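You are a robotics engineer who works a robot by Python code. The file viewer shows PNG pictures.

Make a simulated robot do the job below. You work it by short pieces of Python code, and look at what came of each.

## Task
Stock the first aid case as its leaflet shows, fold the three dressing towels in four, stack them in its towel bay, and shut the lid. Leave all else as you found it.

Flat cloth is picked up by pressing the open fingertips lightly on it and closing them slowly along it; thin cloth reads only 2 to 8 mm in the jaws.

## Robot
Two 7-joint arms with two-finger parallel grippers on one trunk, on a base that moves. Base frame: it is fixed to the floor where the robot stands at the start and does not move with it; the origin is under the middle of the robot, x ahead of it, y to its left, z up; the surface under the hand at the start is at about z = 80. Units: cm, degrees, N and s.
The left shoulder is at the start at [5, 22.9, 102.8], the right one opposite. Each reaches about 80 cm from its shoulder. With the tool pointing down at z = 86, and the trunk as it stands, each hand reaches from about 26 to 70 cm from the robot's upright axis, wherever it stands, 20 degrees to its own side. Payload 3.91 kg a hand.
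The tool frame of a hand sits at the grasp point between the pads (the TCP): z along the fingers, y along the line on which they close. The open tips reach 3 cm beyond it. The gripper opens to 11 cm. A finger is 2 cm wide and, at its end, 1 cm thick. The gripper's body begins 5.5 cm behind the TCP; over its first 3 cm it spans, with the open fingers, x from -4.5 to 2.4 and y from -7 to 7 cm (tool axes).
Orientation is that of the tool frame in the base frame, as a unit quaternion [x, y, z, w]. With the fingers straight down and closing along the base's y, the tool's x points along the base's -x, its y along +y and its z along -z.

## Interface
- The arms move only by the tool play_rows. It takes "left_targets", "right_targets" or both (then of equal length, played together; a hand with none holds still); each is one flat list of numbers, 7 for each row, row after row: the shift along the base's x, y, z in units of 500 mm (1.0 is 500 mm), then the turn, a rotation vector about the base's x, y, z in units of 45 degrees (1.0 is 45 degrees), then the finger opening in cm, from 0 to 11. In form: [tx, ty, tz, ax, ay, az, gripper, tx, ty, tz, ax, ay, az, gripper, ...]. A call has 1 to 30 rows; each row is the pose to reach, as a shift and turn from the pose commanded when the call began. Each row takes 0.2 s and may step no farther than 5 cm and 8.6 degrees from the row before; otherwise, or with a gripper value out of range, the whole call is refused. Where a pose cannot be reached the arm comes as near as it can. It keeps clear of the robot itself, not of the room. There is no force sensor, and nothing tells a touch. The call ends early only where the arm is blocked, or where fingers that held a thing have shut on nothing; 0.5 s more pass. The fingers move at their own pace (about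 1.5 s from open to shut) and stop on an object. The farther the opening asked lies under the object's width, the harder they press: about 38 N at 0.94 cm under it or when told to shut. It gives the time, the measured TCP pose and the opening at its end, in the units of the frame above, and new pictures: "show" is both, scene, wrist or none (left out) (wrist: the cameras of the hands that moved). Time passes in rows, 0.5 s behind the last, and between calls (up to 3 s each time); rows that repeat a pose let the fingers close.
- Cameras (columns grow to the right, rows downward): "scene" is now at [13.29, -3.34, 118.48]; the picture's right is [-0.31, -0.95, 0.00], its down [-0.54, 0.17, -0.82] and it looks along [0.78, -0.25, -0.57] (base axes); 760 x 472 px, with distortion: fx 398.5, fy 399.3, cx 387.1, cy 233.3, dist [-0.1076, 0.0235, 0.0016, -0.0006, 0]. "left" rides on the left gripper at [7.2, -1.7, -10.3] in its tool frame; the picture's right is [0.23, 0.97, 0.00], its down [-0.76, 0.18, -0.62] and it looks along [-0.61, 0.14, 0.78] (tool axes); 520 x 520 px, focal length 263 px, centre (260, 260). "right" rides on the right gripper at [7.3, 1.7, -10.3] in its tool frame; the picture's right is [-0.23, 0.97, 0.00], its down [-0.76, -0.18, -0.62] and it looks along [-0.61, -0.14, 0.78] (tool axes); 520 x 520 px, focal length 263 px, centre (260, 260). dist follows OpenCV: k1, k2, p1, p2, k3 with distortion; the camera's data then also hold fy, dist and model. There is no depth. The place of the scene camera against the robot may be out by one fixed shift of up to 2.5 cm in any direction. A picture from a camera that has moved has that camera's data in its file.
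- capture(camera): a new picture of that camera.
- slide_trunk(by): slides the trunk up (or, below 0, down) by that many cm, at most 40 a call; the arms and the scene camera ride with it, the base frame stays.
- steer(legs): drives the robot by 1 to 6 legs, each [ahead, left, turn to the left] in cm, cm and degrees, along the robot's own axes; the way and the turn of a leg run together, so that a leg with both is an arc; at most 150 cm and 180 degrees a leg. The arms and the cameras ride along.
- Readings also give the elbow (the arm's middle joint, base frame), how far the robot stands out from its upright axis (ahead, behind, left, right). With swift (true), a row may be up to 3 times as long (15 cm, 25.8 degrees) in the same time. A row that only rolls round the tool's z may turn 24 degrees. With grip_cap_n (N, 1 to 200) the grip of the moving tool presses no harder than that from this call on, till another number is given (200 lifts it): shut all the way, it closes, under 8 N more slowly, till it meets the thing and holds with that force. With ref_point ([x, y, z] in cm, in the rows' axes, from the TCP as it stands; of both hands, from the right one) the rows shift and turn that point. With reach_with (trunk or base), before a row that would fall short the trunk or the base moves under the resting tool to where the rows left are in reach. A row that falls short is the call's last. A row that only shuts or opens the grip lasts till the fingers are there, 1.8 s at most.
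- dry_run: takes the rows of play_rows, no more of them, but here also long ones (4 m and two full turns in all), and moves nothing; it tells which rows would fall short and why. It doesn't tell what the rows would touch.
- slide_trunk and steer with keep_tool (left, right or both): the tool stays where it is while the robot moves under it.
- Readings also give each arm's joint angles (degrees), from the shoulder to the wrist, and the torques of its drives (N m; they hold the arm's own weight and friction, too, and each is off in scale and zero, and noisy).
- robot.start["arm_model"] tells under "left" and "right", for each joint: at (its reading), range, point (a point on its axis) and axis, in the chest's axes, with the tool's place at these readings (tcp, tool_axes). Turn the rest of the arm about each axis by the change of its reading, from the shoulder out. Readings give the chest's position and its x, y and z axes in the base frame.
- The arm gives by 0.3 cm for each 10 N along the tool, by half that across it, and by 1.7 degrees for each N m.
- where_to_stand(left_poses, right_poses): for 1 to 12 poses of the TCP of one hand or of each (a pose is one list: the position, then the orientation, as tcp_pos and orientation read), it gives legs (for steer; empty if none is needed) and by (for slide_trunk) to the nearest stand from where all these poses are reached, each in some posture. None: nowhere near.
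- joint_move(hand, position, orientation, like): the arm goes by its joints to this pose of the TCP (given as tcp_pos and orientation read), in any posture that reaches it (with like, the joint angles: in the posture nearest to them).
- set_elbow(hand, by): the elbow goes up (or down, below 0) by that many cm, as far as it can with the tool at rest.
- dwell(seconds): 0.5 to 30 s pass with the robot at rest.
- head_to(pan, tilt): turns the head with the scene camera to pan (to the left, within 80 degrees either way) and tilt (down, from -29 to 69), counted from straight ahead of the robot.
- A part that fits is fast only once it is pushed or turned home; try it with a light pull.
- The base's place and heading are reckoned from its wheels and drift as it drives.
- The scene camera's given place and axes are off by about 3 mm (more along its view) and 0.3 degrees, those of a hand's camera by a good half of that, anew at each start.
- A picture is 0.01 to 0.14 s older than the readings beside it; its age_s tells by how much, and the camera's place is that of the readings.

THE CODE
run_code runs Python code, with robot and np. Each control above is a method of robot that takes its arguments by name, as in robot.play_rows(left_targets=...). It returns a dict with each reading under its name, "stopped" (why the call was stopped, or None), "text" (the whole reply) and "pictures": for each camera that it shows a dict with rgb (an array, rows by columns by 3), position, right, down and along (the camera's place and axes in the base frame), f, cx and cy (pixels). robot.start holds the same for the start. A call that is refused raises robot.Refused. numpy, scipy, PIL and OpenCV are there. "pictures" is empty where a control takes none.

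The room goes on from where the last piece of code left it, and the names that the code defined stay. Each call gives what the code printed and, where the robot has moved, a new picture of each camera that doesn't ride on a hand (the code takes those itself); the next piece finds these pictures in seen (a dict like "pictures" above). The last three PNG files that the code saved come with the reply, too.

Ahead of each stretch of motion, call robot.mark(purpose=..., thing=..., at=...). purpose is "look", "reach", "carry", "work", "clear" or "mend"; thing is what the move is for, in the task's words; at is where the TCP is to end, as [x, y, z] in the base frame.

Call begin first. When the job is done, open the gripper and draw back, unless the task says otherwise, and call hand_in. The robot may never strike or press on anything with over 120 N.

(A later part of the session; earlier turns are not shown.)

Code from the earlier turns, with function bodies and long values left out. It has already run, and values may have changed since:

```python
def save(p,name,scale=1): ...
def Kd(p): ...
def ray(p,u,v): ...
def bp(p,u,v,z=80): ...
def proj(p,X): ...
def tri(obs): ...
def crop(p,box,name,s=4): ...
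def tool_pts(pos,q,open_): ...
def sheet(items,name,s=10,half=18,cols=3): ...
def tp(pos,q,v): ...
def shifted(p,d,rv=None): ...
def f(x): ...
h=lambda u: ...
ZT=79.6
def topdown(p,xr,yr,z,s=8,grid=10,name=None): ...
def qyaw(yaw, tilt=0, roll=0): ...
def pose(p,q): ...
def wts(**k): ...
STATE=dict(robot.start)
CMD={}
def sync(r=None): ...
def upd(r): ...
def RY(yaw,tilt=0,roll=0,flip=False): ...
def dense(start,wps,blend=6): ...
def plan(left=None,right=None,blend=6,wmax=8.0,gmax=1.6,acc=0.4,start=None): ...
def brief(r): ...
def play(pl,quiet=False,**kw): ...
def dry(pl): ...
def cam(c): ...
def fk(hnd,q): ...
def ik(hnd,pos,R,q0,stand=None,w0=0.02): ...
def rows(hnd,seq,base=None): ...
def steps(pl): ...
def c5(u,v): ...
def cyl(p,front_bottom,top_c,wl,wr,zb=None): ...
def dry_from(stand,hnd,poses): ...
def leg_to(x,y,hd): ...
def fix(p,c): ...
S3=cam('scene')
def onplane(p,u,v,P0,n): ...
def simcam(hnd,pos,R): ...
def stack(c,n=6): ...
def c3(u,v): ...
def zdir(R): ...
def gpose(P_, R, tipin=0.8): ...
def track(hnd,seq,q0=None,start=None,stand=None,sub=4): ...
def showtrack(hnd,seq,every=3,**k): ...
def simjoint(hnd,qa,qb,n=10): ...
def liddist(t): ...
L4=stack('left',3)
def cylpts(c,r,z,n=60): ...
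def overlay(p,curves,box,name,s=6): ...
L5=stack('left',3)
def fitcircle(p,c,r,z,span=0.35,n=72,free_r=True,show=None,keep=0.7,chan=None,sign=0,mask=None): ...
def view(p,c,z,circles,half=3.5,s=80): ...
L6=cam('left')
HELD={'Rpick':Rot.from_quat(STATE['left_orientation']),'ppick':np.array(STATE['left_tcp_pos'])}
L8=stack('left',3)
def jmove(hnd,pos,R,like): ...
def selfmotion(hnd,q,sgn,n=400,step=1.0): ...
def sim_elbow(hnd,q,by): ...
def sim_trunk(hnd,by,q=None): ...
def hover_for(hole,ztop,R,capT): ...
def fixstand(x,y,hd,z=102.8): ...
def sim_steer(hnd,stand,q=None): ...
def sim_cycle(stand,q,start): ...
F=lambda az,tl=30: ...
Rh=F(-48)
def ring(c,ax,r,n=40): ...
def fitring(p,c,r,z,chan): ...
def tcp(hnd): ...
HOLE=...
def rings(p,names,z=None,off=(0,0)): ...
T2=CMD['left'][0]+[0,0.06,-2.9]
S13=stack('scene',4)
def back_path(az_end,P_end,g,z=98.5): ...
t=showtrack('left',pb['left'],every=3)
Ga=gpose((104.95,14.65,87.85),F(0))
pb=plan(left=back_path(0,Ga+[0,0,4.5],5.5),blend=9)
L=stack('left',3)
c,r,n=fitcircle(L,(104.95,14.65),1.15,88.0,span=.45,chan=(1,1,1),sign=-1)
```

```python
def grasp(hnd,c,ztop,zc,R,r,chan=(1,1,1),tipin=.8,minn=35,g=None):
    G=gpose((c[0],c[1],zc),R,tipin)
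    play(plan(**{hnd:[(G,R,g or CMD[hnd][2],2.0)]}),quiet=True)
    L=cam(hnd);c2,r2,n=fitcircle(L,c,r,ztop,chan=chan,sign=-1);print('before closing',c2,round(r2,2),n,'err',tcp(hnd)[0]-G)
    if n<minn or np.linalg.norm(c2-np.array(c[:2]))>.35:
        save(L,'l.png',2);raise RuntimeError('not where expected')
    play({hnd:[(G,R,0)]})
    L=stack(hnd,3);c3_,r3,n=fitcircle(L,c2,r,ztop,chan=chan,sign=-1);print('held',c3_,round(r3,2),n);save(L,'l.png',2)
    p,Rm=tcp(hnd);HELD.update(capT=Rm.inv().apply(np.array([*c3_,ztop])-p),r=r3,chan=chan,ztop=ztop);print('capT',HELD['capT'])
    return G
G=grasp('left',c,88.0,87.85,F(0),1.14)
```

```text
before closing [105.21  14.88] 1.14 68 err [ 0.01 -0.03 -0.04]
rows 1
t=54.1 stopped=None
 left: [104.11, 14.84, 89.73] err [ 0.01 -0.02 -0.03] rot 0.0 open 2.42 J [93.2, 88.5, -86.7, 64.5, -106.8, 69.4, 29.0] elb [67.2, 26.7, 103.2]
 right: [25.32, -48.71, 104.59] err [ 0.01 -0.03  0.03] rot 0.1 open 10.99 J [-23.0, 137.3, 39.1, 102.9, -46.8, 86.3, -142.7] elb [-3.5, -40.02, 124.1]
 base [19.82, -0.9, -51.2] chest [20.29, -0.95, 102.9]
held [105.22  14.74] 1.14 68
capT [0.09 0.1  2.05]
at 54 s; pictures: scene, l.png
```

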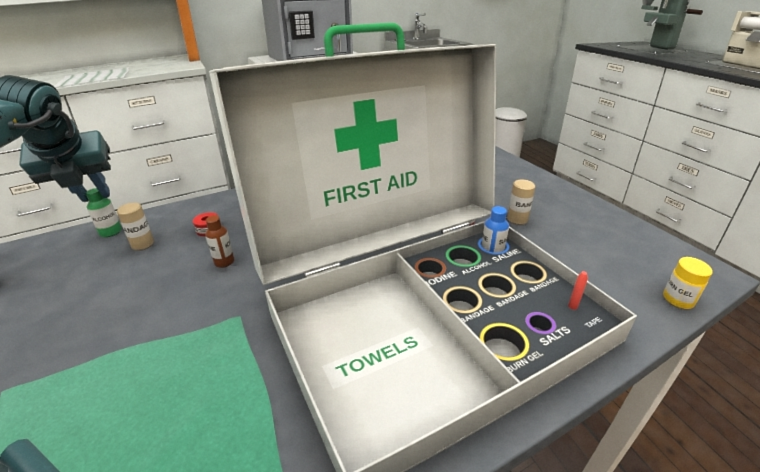

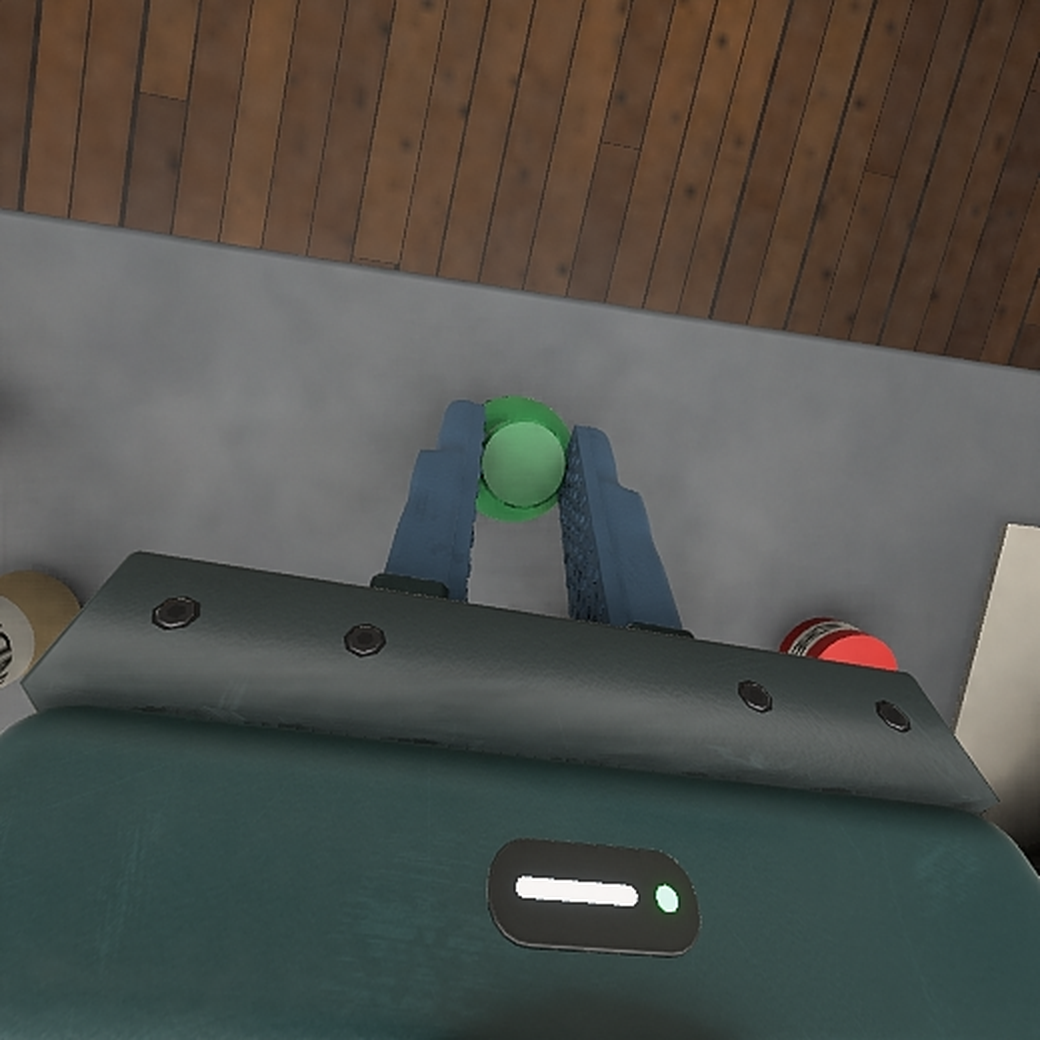

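```python
def carry_path(az0,hole,zcap,Rh,z=99.5,lift=7):
    c=CMD['left'];T=hover_for(hole,zcap,Rh,HELD['capT']);P0=c[0]
    return [(P0+[-.3,0,lift],c[1],0,3.5,4),(np.array([80,7,z])*.6+np.array([P0[0],P0[1],z])*.4-[2,0,0],F((az0-30)/2),0),((66,-6,z),F(-42),0),((63,-22,z),F(-48),0),(T+[-.5,.5,4],Rh,0,None,4),(T,Rh,0,1.8)]
def safe(pl,hnd='left',minlid=7.5):
    t=track(hnd,pl[hnd]);d=dry(pl);ld=liddist(t).min()
    print('model end q',t[-1][0].round(),'elb',t[-1][1][3].round(),'elb zmin',round(min(a[1][3][2] for a in t)),'lid',ld,'maxerr',round(max(a[2] for a in t),2),d)
    assert d.startswith('every') and ld>=minlid
def check_hover(hnd,names,hole,box,s=12):
    L=stack(hnd,3);S=stack('scene',4);p,R=tcp(hnd);C=p+R.apply(HELD['capT'])
    cc=fitcircle(L,C,HELD['r'],C[2],chan=HELD['chan'],sign=-1);print('cap pred',C,'seen',cc,'to hole',np.array(hole)-cc[0])
    o=rings(L,names);crop(S,box,'b.png',s);crop(L,(130,150,380,320),'a.png',5);return cc[0],o
pc=plan(left=carry_path(0,HOLE['alc'],91.1,Rh),blend=9);safe(pc)
robot.mark(purpose="carry", thing="alcohol bottle", at=list(hover_for(HOLE['alc'],88.35,Rh,HELD['capT'])))
play(pc)
cc,o=check_hover('left',['iod','b2','b1','b3'],HOLE['alc'],(430,195,500,275))
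```

```text
model end q [  95.   34.  -86.   90. -111.   81.   60.] elb [ 70.  -1. 106.] elb zmin 102 lid 7.9 maxerr 0.01 every row is in reach
rows 22
t=58.9 stopped=None
 left: [69.66, -37.51, 92.79] err [-0.01 -0.07 -0.04] rot 0.3 open 2.39 J [98.4, 34.3, -90.3, 89.9, -109.2, 79.2, 60.6] elb [70.12, -1.3, 106.59]
 right: [25.33, -48.72, 104.59] err [ 0.02 -0.04  0.03] rot 0.1 open 10.99 J [-23.0, 137.2, 39.5, 102.6, -46.8, 86.7, -142.7] elb [-3.5, -39.99, 123.9]
 base [19.82, -0.9, -51.2] chest [20.28, -0.94, 102.73]
cap pred [ 70.33 -38.4   91.06] seen (array([ 70.41, -38.35]), np.float64(1.138209396649136), 64) to hole [-0.07  0.01]
  iod [ 69.8  -32.51] 2.23 30 d [-0.04 -0.04]
  b2 [ 62.77 -38.87] 2.45 25 d [-0.01  0.09]
  b1 [ 62.48 -33.02] 2.59 25 d [0.18 0.08]
  b3 [ 63.26 -44.84] 2.52 68 d [-0.04  0.01]
at 59 s; pictures: scene, b.png, a.png
```

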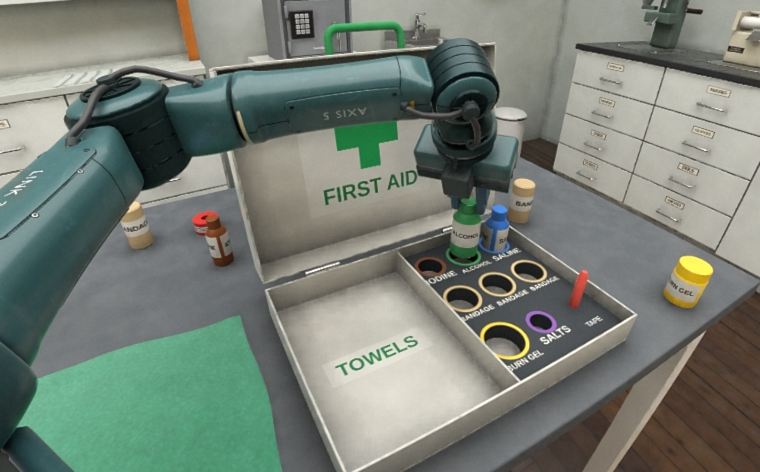

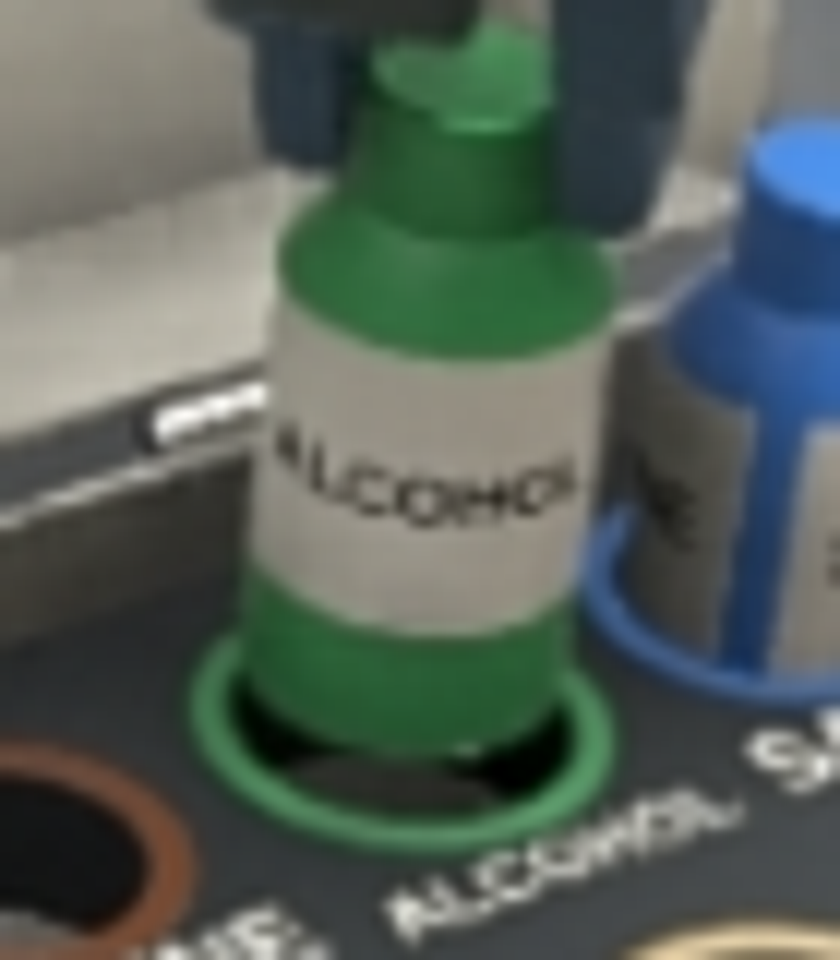

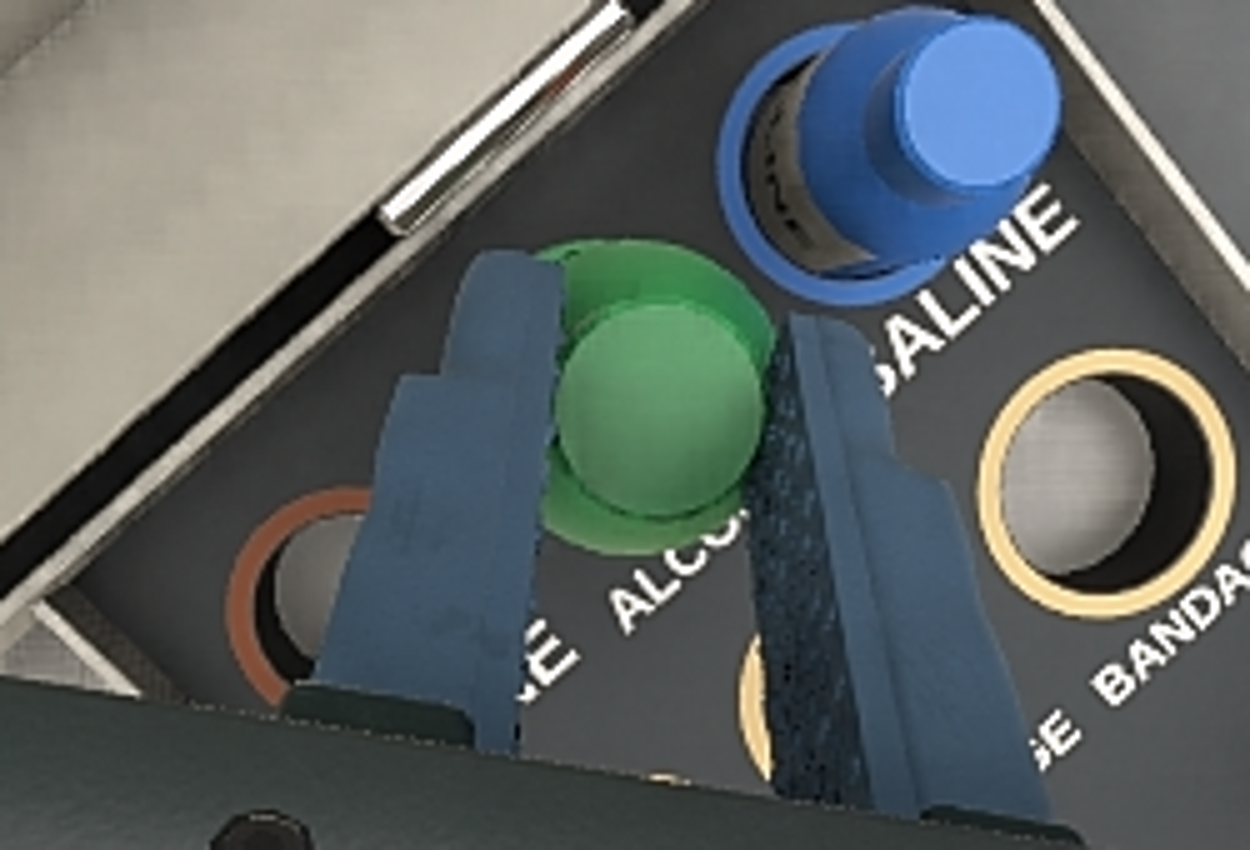

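```python
HOLE['b3']=o['b3'][0]
L=stack('left',3);p,R=tcp('left');C=p+R.apply(HELD['capT'])
for dz in(2.4,2.6,2.9):
    bb=fitcircle(L,cc,2.0,C[2]-dz,span=.2,chan=(-1,2,-1),sign=-1,mask=lambda a:((np.abs((a+48+15+180)%360-180)<28))|(np.abs((a+48)%360-180)<25));print('body',dz,bb)
view(L,bb[0],C[2]-2.9,[(bb[0],bb[1])],half=3,s=120).save('a.png')
```

```text
body 2.4 (array([ 70.45, -38.33]), np.float64(1.9780095551864862), 21)
body 2.6 (array([ 70.42, -38.35]), np.float64(1.9969529434505473), 21)
body 2.9 (array([ 70.39, -38.37]), np.float64(2.0344440832337773), 21)
at 59 s; pictures: a.png
```

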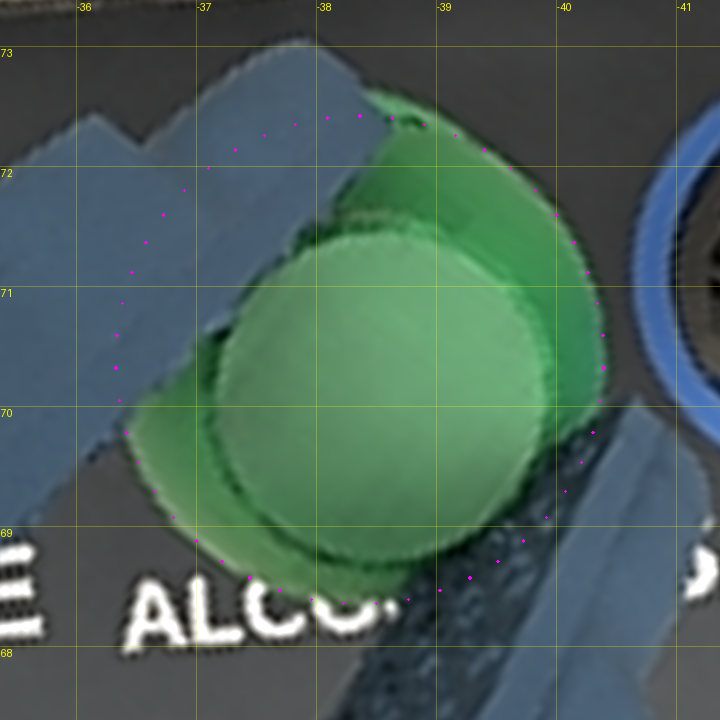

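```python
def insert(hnd,dxy,dz,box=None,tol=.7,speed=.7):
    c=CMD[hnd];T=c[0]+[dxy[0],dxy[1],-dz]
    play(plan(**{hnd:[(c[0]+[dxy[0],dxy[1],-.35],c[1],c[2],speed,0),(T,c[1],c[2],speed)]}))
    e=tcp(hnd)[0]-T;print('torques',STATE[hnd+'_joint torques'])
    if box: crop(stack('scene',3),box,'b.png',12)
    if e[2]>tol: raise RuntimeError('not down')
    return e[2]
def release(hnd,g,ez,thing):
    c=CMD[hnd];robot.mark(purpose="clear", thing=thing, at=list(c[0]+[0,0,5]))
    P_=c[0]+[0,0,max(0,ez)*.8]
    play({hnd:[(P_,c[1],g)]+([(P_,c[1],g)] if ez>0.05 else [])},quiet=True);print('open',STATE[hnd+'_opening'])
ez=insert('left',(-.07,0),2.95,(430,195,500,275))
```

```text
rows 6
t=60.6 stopped=None
 left: [69.65, -37.5, 90.06] err [ 0.05 -0.06  0.18] rot 0.1 open 2.39 J [95.7, 34.6, -91.3, 90.5, -111.5, 76.9, 61.8] elb [70.3, -1.21, 105.31]
 right: [25.31, -48.71, 104.59] err [ 0.   -0.03  0.03] rot 0.1 open 10.99 J [-23.0, 137.2, 39.5, 102.7, -46.9, 86.6, -142.6] elb [-3.49, -40.08, 123.9]
 base [19.82, -0.9, -51.2] chest [20.26, -0.93, 102.74]
torques [12.38, -1.96, 6.54, 0.0, 0.17, -0.19, 0.07]
at 61 s; pictures: scene, b.png
```

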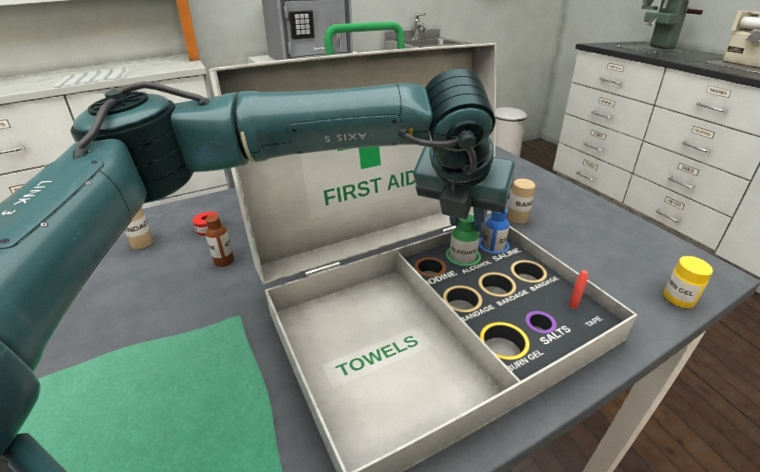

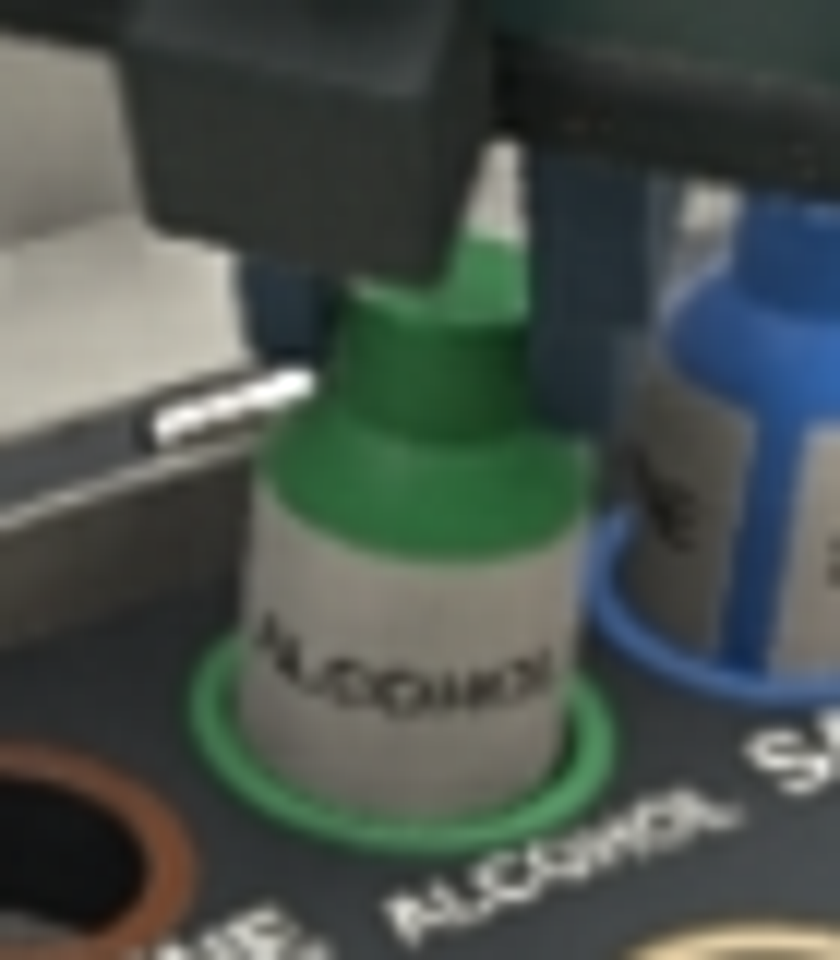

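```python
release('left',4.2,ez,'alcohol bottle')
Ri=F(-70);Gi=gpose((86.8,-4.8,87.55),Ri);c=CMD['left']
pb=plan(left=[(c[0]+[-.5,.5,5.5],c[1],4.2,3.5,4),((63,-22,98.5),F(-48),4.8),((66,-5,98.5),F(-48),4.8),((78,3.5,97),F(-60),4.8),(Gi+[0,0,4.5],Ri,4.8)],blend=8);safe(pb)
robot.mark(purpose="reach", thing="iodine bottle", at=list(Gi))
play(pb)
L=stack('left',3);save(L,'l.png',2)
c,r,n=fitcircle(L,(86.8,-4.8),0.9,87.7,span=.45,chan=(1,1,1),sign=-1);print(c,r,n)
view(L,c,87.7,[(c,r)]).save('a.png')
ci=bp(L4,h(871),h(234),87.7)
overlay(L4,[cylpts(ci,.9,87.7),cylpts(ci,.95,85.95),cylpts(ci,1.58,85),cylpts(ci,1.58,ZT)],(335,85,465,185),'b.png',8);print(ci)
```

```text
open 4.21
model end q [106.  93. -91.  99. -82.  75. -13.] elb [ 66.  29. 103.] elb zmin 100 lid 8.1 maxerr 0.01 every row is in reach
rows 15
t=64.5 stopped=None
 left: [86.44, -3.8, 93.88] err [ 0.02 -0.03 -0.08] rot 0.2 open 4.81 J [101.9, 92.6, -87.4, 98.5, -82.0, 75.1, -12.4] elb [65.8, 28.52, 102.8]
 right: [25.31, -48.7, 104.6] err [ 0.   -0.02  0.04] rot 0.1 open 10.99 J [-23.0, 137.2, 39.5, 102.5, -46.8, 86.8, -142.7] elb [-3.51, -40.0, 123.79]
 base [19.82, -0.9, -51.2] chest [20.26, -0.91, 102.64]
[86.76 -4.93] 0.8843410278512539 71
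[86.73 -4.87 87.7 ]
at 64 s; pictures: scene, l.png, a.png, b.png
```

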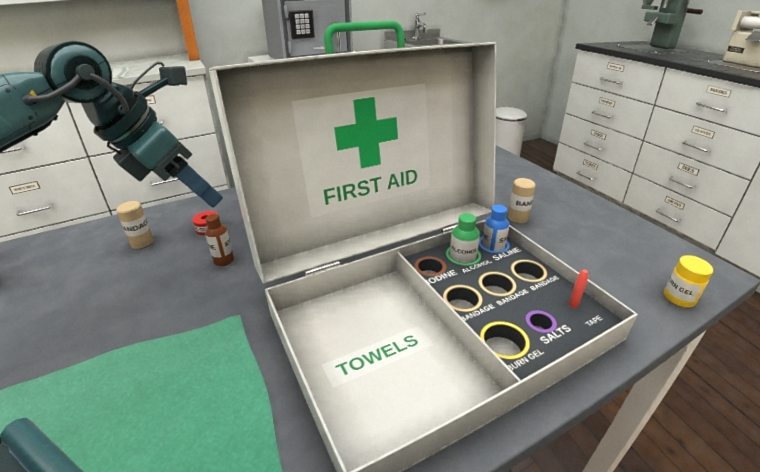

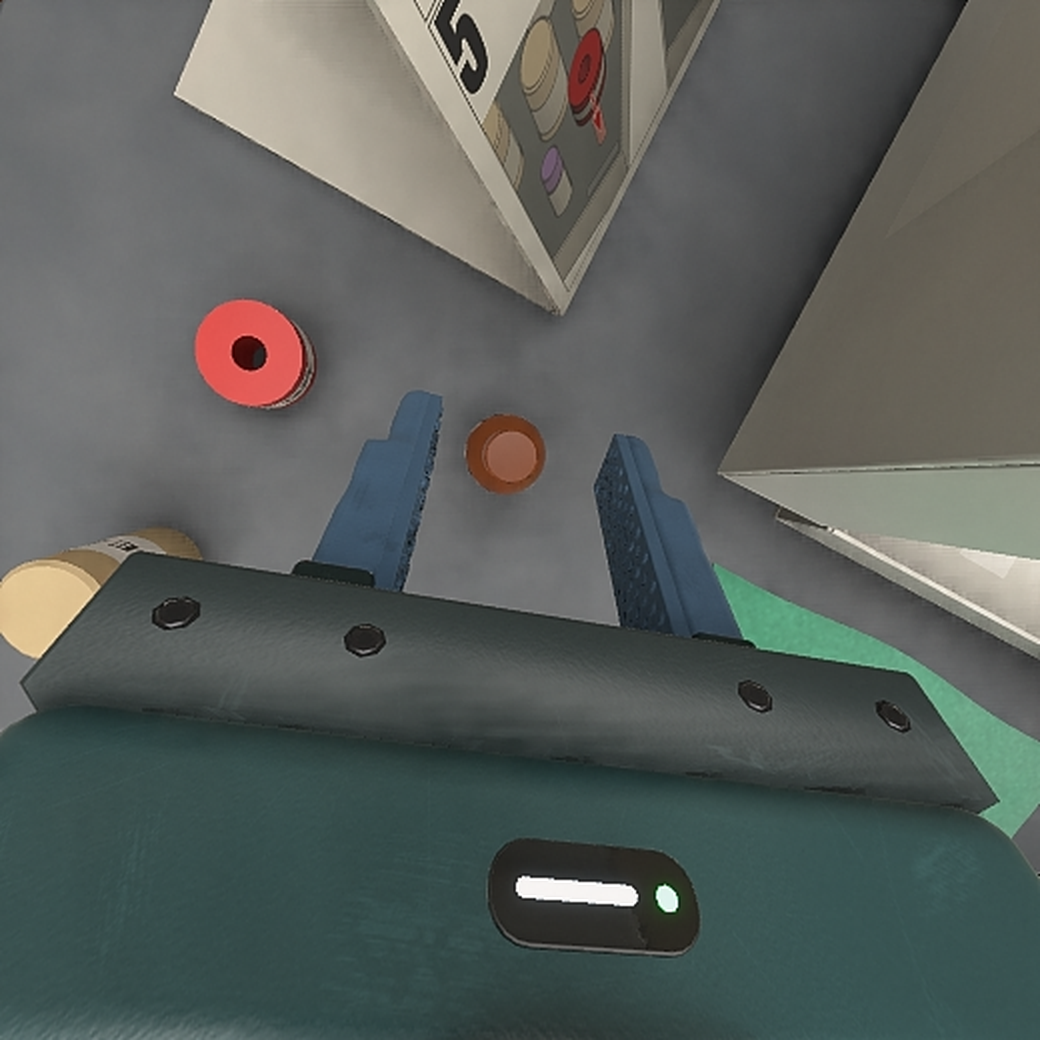

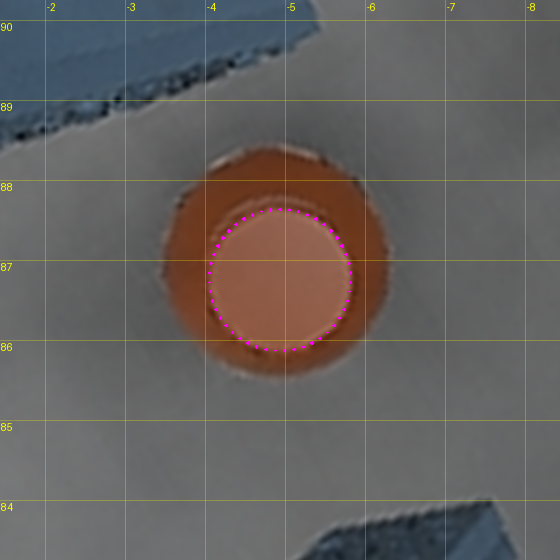

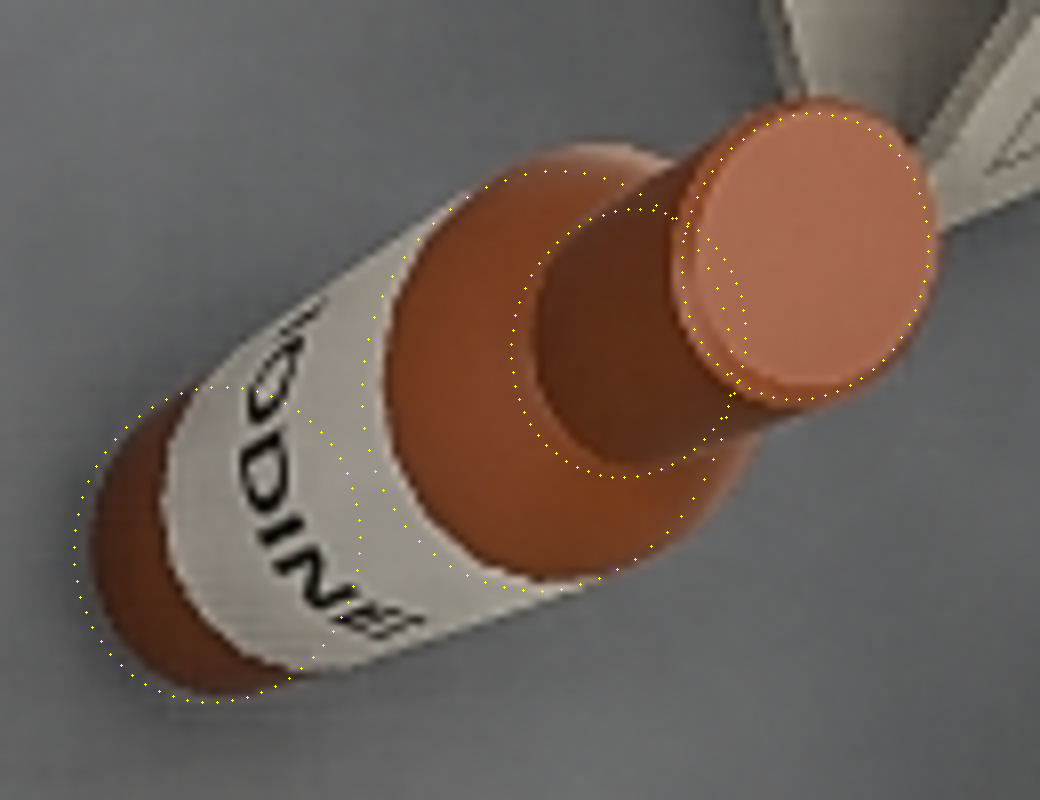

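```python
YOFF={'left':.1,'right':0}
def grasp(hnd,c,ztop,zc,R,r,chan=(1,1,1),tipin=.8,minn=35,g=None):
    G=gpose((c[0],c[1],zc),R,tipin)-R.apply([0,YOFF[hnd],0])
    play(plan(**{hnd:[(G,R,g or CMD[hnd][2],2.0)]}),quiet=True)
    L=cam(hnd);c2,r2,n=fitcircle(L,c,r,ztop,chan=chan,sign=-1);print('before closing',c2,round(r2,2),n,'err',tcp(hnd)[0]-G)
    if n<minn or np.linalg.norm(c2-np.array(c[:2]))>.35:
        save(L,'l.png',2);raise RuntimeError('not where expected')
    play({hnd:[(G,R,0)]})
    L=stack(hnd,3);c3_,r3,n=fitcircle(L,c2,r,ztop,chan=chan,sign=-1);print('held',c3_,round(r3,2),n);save(L,'l.png',2)
    p,Rm=tcp(hnd);HELD.update(capT=Rm.inv().apply(np.array([*c3_,ztop])-p),r=r3,chan=chan,ztop=ztop);print('capT',HELD['capT'])
    return G
G=grasp('left',c,87.8,87.8,Ri,0.88)
assert 1.6<STATE['left_opening']<2.2
Rh2=F(-42);T=hover_for(HOLE['iod'],90.9,Rh2,HELD['capT'])
pc=plan(left=[(G+[-.5,1,7],Ri,0,3.5,4),((77,3.5,99),F(-58),0),((66,-5,99.5),F(-46),0),((63.5,-20,99),Rh2,0),(T+[-.5,.5,4],Rh2,0,None,4),(T,Rh2,0,1.8)],blend=8);safe(pc)
robot.mark(purpose="carry", thing="iodine bottle", at=list(T-[0,0,2.8]))
play(pc)
cc,o=check_hover('left',['b2','b1','b3'],HOLE['iod'],(395,210,465,290))
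```

```text
before closing [86.8 -4.9] 0.88 72 err [ 0.   -0.05  0.  ]
rows 1
t=67.5 stopped=None
 left: [86.49, -3.89, 89.71] err [ 0.01 -0.03  0.  ] rot 0.2 open 1.89 J [97.4, 93.9, -90.6, 99.8, -82.6, 67.6, -13.5] elb [65.4, 28.99, 102.6]
 right: [25.32, -48.71, 104.59] err [ 0.01 -0.03  0.03] rot 0.1 open 10.99 J [-23.0, 137.2, 39.5, 102.5, -46.8, 86.8, -142.7] elb [-3.51, -40.0, 123.79]
 base [19.82, -0.9, -51.2] chest [20.27, -0.92, 102.64]
held [86.9  -4.88] 0.88 65
capT [-0.02 -0.04  2.19]
model end q [  96.   42.  -86.  103. -112.   87.   69.] elb [ 71.   3. 105.] elb zmin 101 lid 8.7 maxerr 0.02 every row is in reach
rows 17
t=71.3 stopped=None
 left: [68.98, -31.84, 92.73] err [-0.03 -0.05 -0.08] rot 0.2 open 1.89 J [99.0, 42.5, -90.0, 103.0, -110.3, 84.0, 70.6] elb [71.42, 3.03, 106.58]
 right: [25.32, -48.72, 104.59] err [ 0.01 -0.04  0.03] rot 0.1 open 10.99 J [-23.3, 137.0, 39.7, 102.7, -47.1, 86.7, -142.5] elb [-3.52, -40.09, 123.82]
 base [19.82, -0.9, -51.2] chest [20.27, -0.92, 102.78]
cap pred [ 69.8  -32.53  90.82] seen (array([ 69.78, -32.57]), np.float64(0.8764136146775262), 52) to hole [0.06 0.1 ]
  b2 [ 62.73 -38.92] 2.51 65 d [-0.05  0.04]
  b1 [ 62.24 -33.25] 2.64 22 d [-0.06 -0.15]
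  b3 [ 63.24 -44.78] 2.51 70 d [-0.02  0.06]
at 71 s; pictures: scene, l.png, b.png, a.png
```

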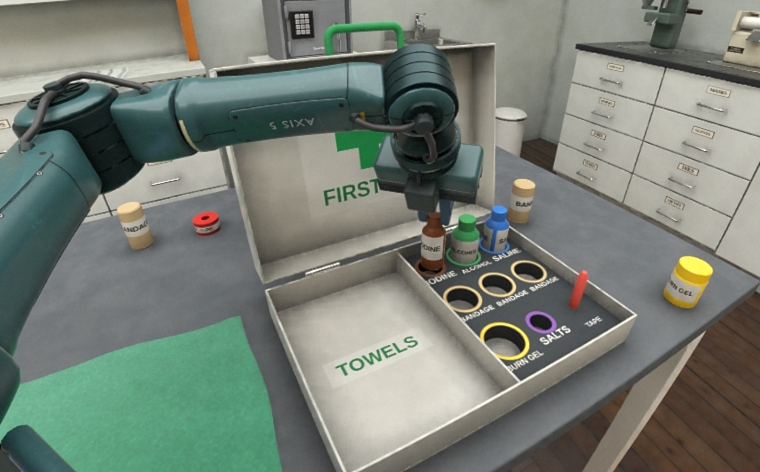

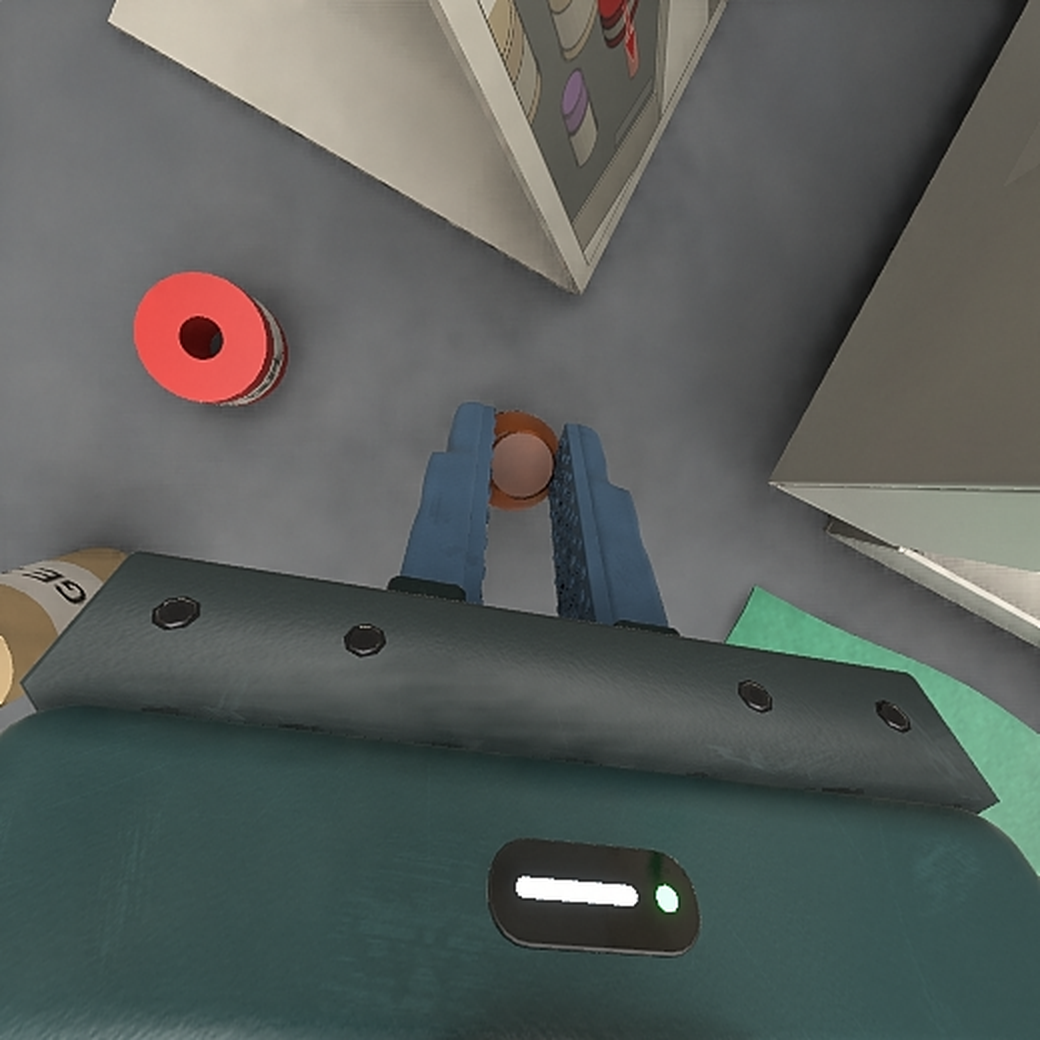

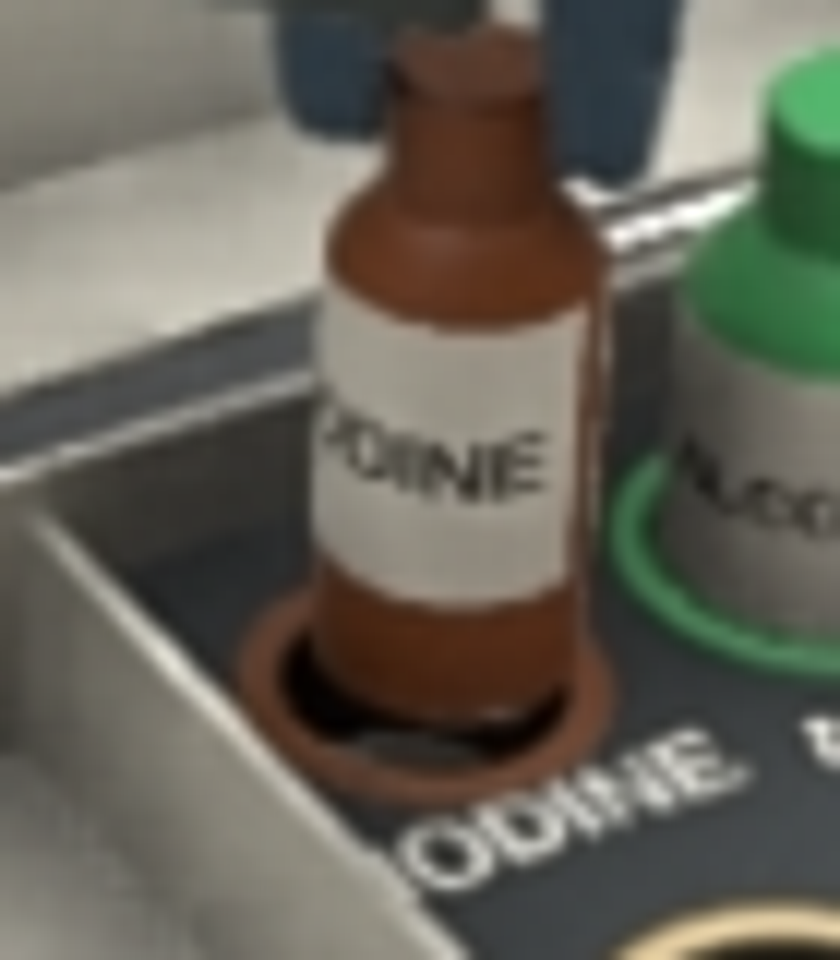

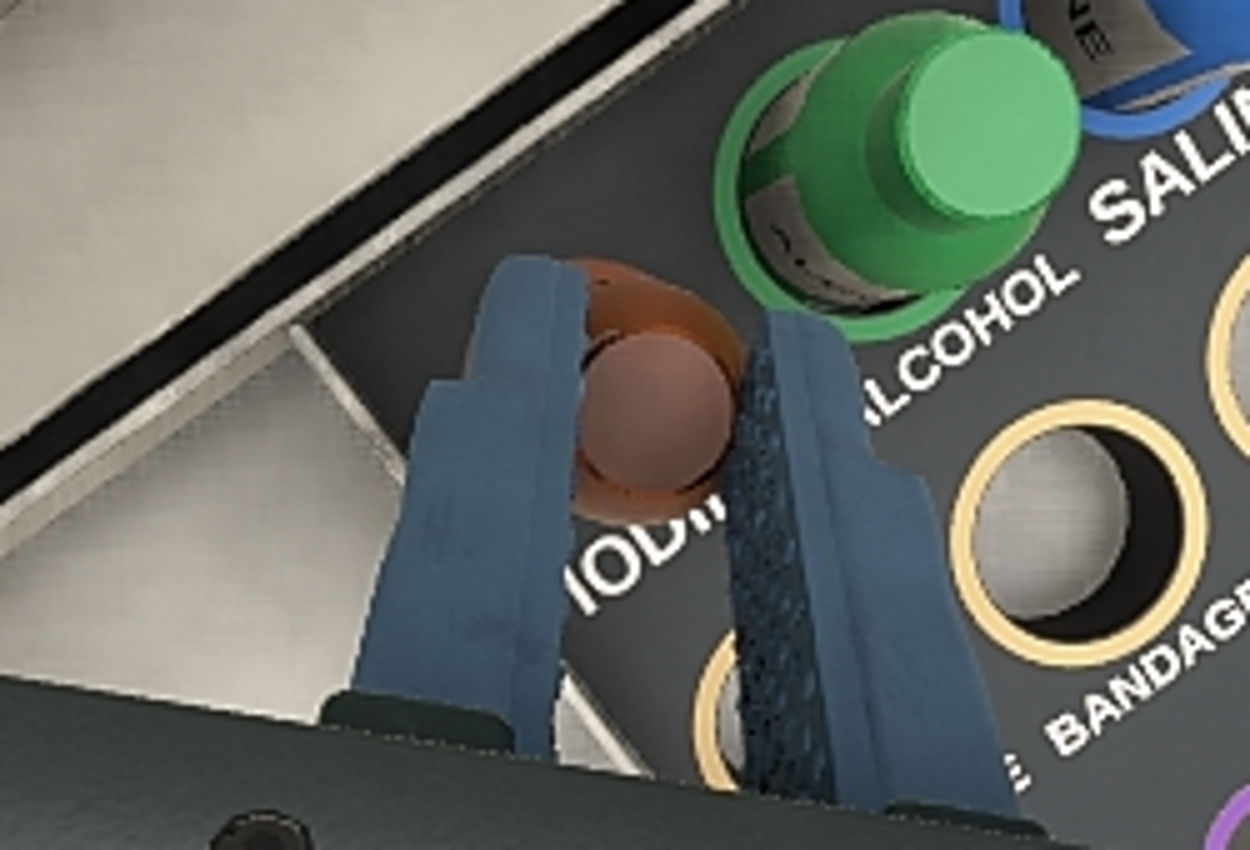

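```python
YOFF['left']=.04
HOLE['b2']=o['b2'][0]*.5+HOLE['b2']*.5;HOLE['b3']=o['b3'][0]*.5+HOLE['b3']*.5;HOLE['b1']=2*HOLE['b2']-HOLE['b3']
ez=insert('left',(.06,.15),2.95,(395,210,465,290))
release('left',4.0,ez,'iodine bottle')
print(tri([(L5,h(596),h(243)),(L6,h(643),h(184)),(L8,h(485),h(92))]))
```

```text
rows 6
t=72.8 stopped=None
 left: [69.05, -31.67, 90.06] err [-0.02 -0.03  0.2 ] rot 0.2 open 1.89 J [96.2, 43.1, -91.3, 104.2, -113.3, 81.8, 71.9] elb [71.59, 3.19, 105.41]
 right: [25.29, -48.69, 104.61] err [-0.02 -0.01  0.05] rot 0.1 open 10.99 J [-23.3, 137.0, 39.7, 102.7, -47.1, 86.7, -142.5] elb [-3.61, -40.09, 123.81]
 base [19.82, -0.9, -51.2] chest [20.24, -0.9, 102.79]
torques [11.15, -0.9, 5.76, 0.11, -0.07, -0.23, 0.16]
open 3.98
(array([98.08,  8.12, 86.66]), [0.05, 0.03, 0.03])
at 73 s; pictures: scene, b.png
```

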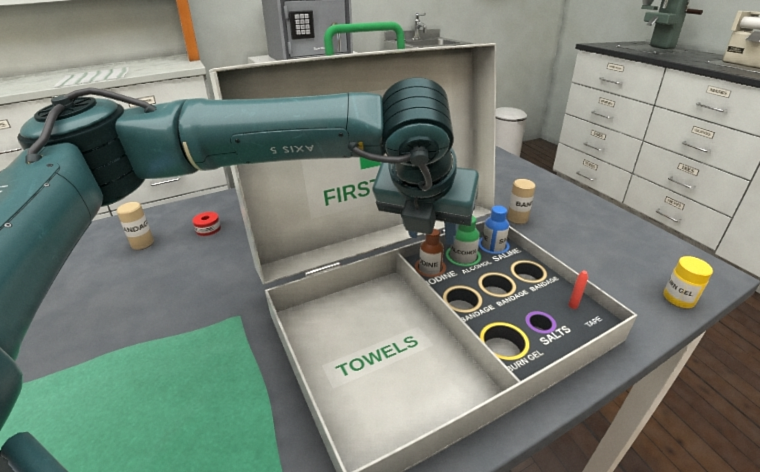

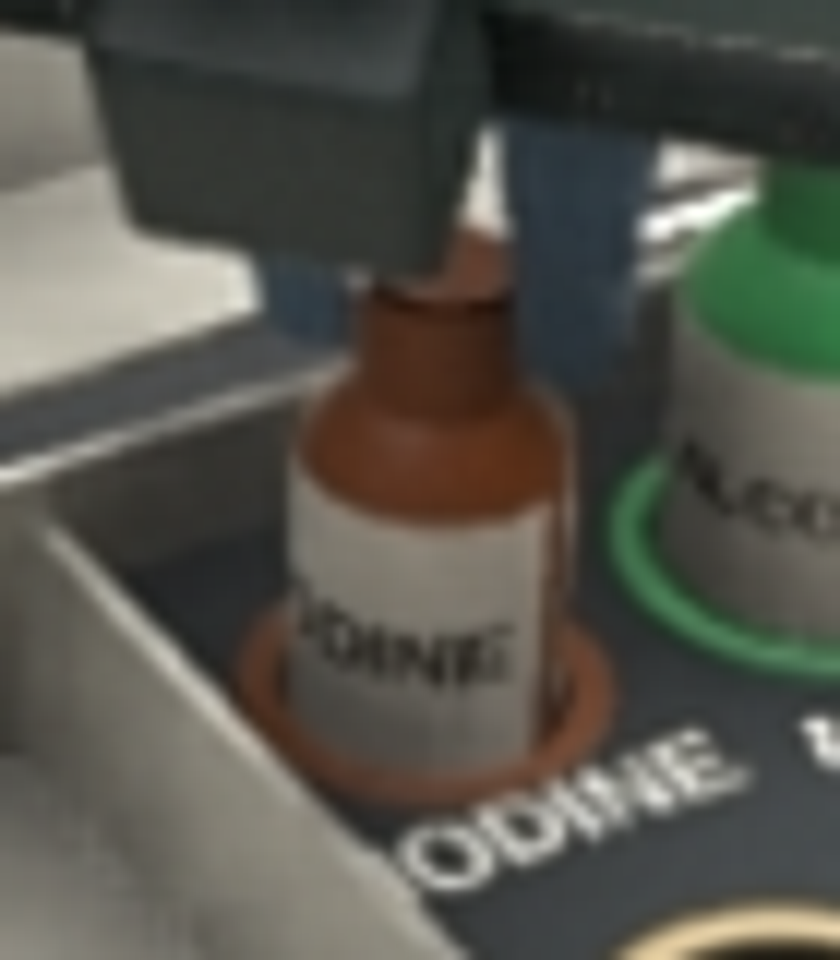

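```python
Rb_=F(-12);Gb=gpose((98.1,8.15,85.6),Rb_,1.0)
pb=plan(left=back_path(-12,Gb+[0,0,5],6.2),blend=9);safe(pb)
robot.mark(purpose="reach", thing="bandage", at=list(Gb))
play(pb)
L=stack('left',3);save(L,'l.png',2)
c,r,n=fitcircle(L,(98.1,8.15),1.9,86.6,span=.45,chan=(1,1,-1),sign=-1);print(c,r,n)
view(L,c,86.6,[(c,r)]).save('a.png')
```

```text
model end q [ 102.   94.  -90.   87. -107.   76.   32.] elb [ 65.  29. 103.] elb zmin 101 lid 8.8 maxerr 0.01 every row is in reach
rows 17
t=77.4 stopped=None
 left: [97.12, 8.31, 92.25] err [-0.   -0.05 -0.08] rot 0.2 open 6.16 J [99.9, 94.3, -88.3, 87.0, -107.1, 76.1, 32.0] elb [65.3, 29.18, 102.81]
 right: [25.32, -48.71, 104.59] err [ 0.01 -0.03  0.03] rot 0.1 open 10.99 J [-23.2, 137.0, 39.7, 102.7, -47.1, 86.7, -142.5] elb [-3.6, -40.09, 123.82]
 base [19.82, -0.9, -51.2] chest [20.27, -0.92, 102.78]
[97.96  8.34] 1.9022271598618201 72
at 77 s; pictures: scene, l.png, a.png
```

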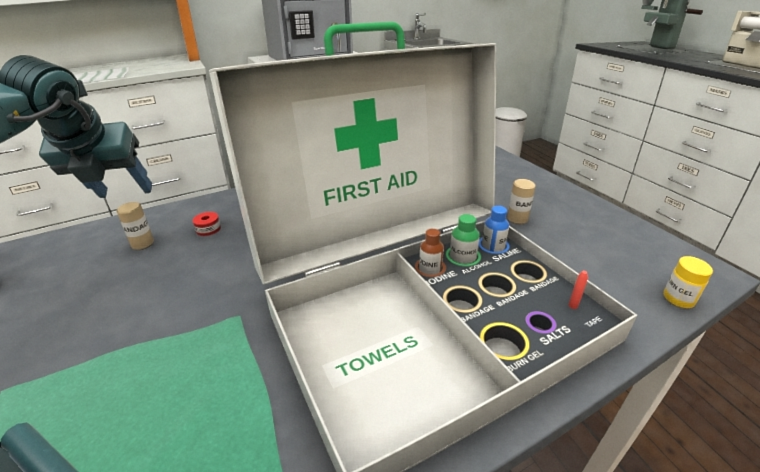

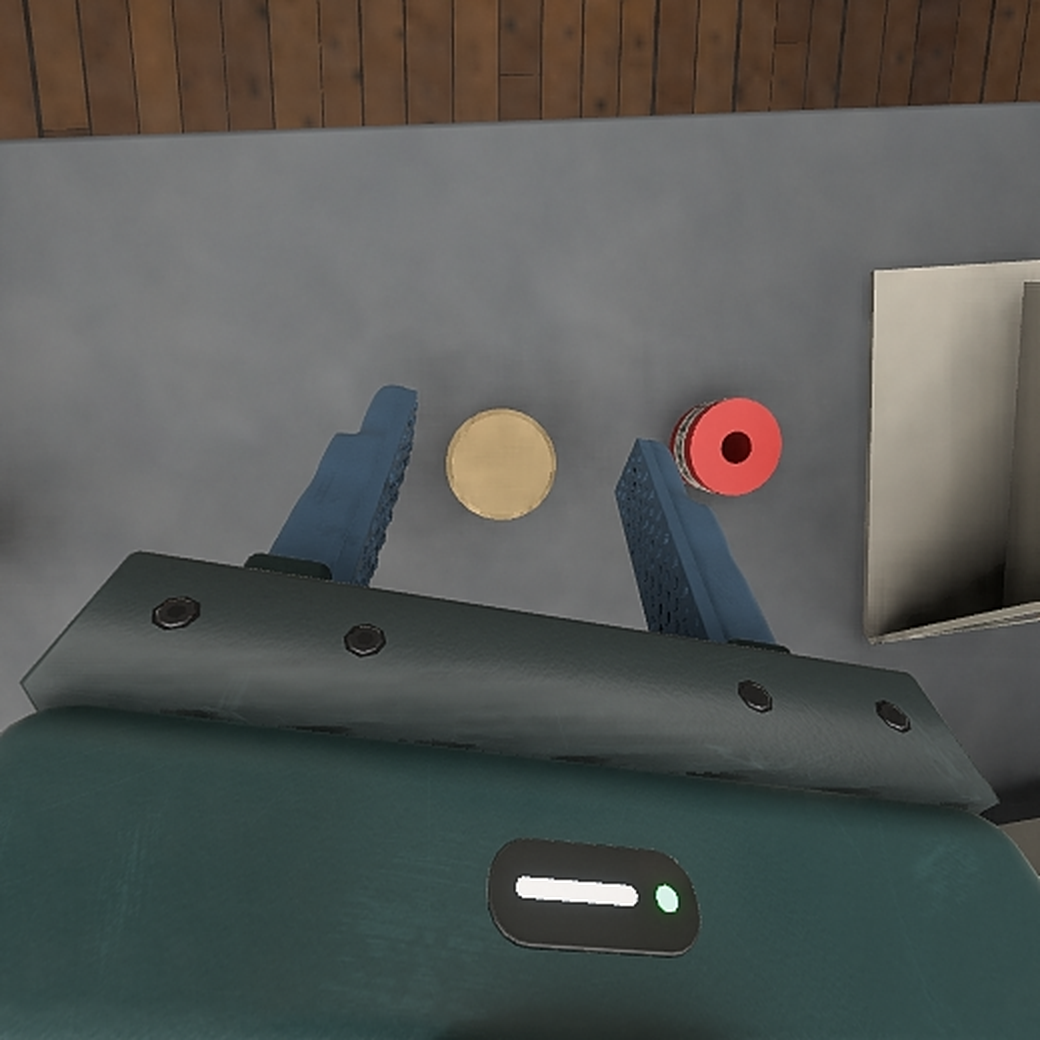

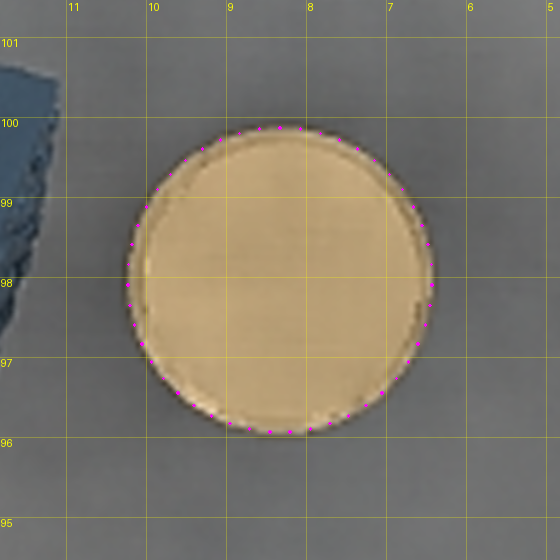

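```python
G=grasp('left',c,86.6,85.6,Rb_,1.9,chan=(1,1,-1),tipin=1.0)
assert 3.4<STATE['left_opening']<4.1
pc=plan(left=carry_path(-12,HOLE['b2'],89.7,Rh,z=98),blend=9);safe(pc)
robot.mark(purpose="carry", thing="bandage", at=list(hover_for(HOLE['b2'],86.9,Rh,HELD['capT'])))
play(pc)
cc,o=check_hover('left',['b1','b3','salts'],HOLE['b2'],(462,225,532,305))
```

```text
before closing [97.95  8.34] 1.9 66 err [ 0.02 -0.03 -0.04]
rows 1
t=80.3 stopped=None
 left: [96.99, 8.56, 87.29] err [-0.   -0.02 -0.04] rot 0.2 open 3.56 J [94.8, 95.9, -92.5, 88.4, -107.2, 67.2, 34.8] elb [64.71, 29.79, 102.61]
 right: [25.32, -48.71, 104.59] err [ 0.01 -0.03  0.03] rot 0.1 open 10.99 J [-23.3, 137.0, 39.7, 102.7, -47.1, 86.7, -142.5] elb [-3.5, -40.11, 123.79]
 base [19.82, -0.9, -51.2] chest [20.27, -0.92, 102.78]
held [98.04  8.24] 1.8 51
capT [0.61 0.09 1.15]
model end q [  95.   29.  -89.   98. -114.   83.   73.] elb [ 69.  -4. 105.] elb zmin 102 lid 8.9 maxerr 0.01 every row is in reach
rows 20
t=84.8 stopped=None
 left: [62.05, -38.11, 90.34] err [-0.04 -0.05 -0.05] rot 0.1 open 3.56 J [97.3, 28.7, -92.0, 97.5, -112.2, 81.7, 74.1] elb [69.02, -4.09, 106.2]
 right: [25.32, -48.71, 104.59] err [ 0.01 -0.03  0.03] rot 0.1 open 10.99 J [-23.3, 137.0, 39.8, 102.6, -47.0, 86.9, -142.5] elb [-3.5, -40.11, 123.79]
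 base [19.82, -0.9, -51.2] chest [20.29, -0.93, 102.73]
cap pred [ 62.72 -38.99  89.65] seen (array([ 62.74, -38.92]), np.float64(1.8135660665806341), 38) to hole [ 0.02 -0.02]
  b1 [ 62.23 -33.1 ] 2.52 34 d [-0.03 -0.03]
  b3 [ 63.19 -44.8 ] 2.5 72 d [-0.05  0.01]
  salts [ 54.93 -39.6 ] 1.72 23 d [0.13 0.1 ]
at 85 s; pictures: scene, l.png, b.png, a.png
```

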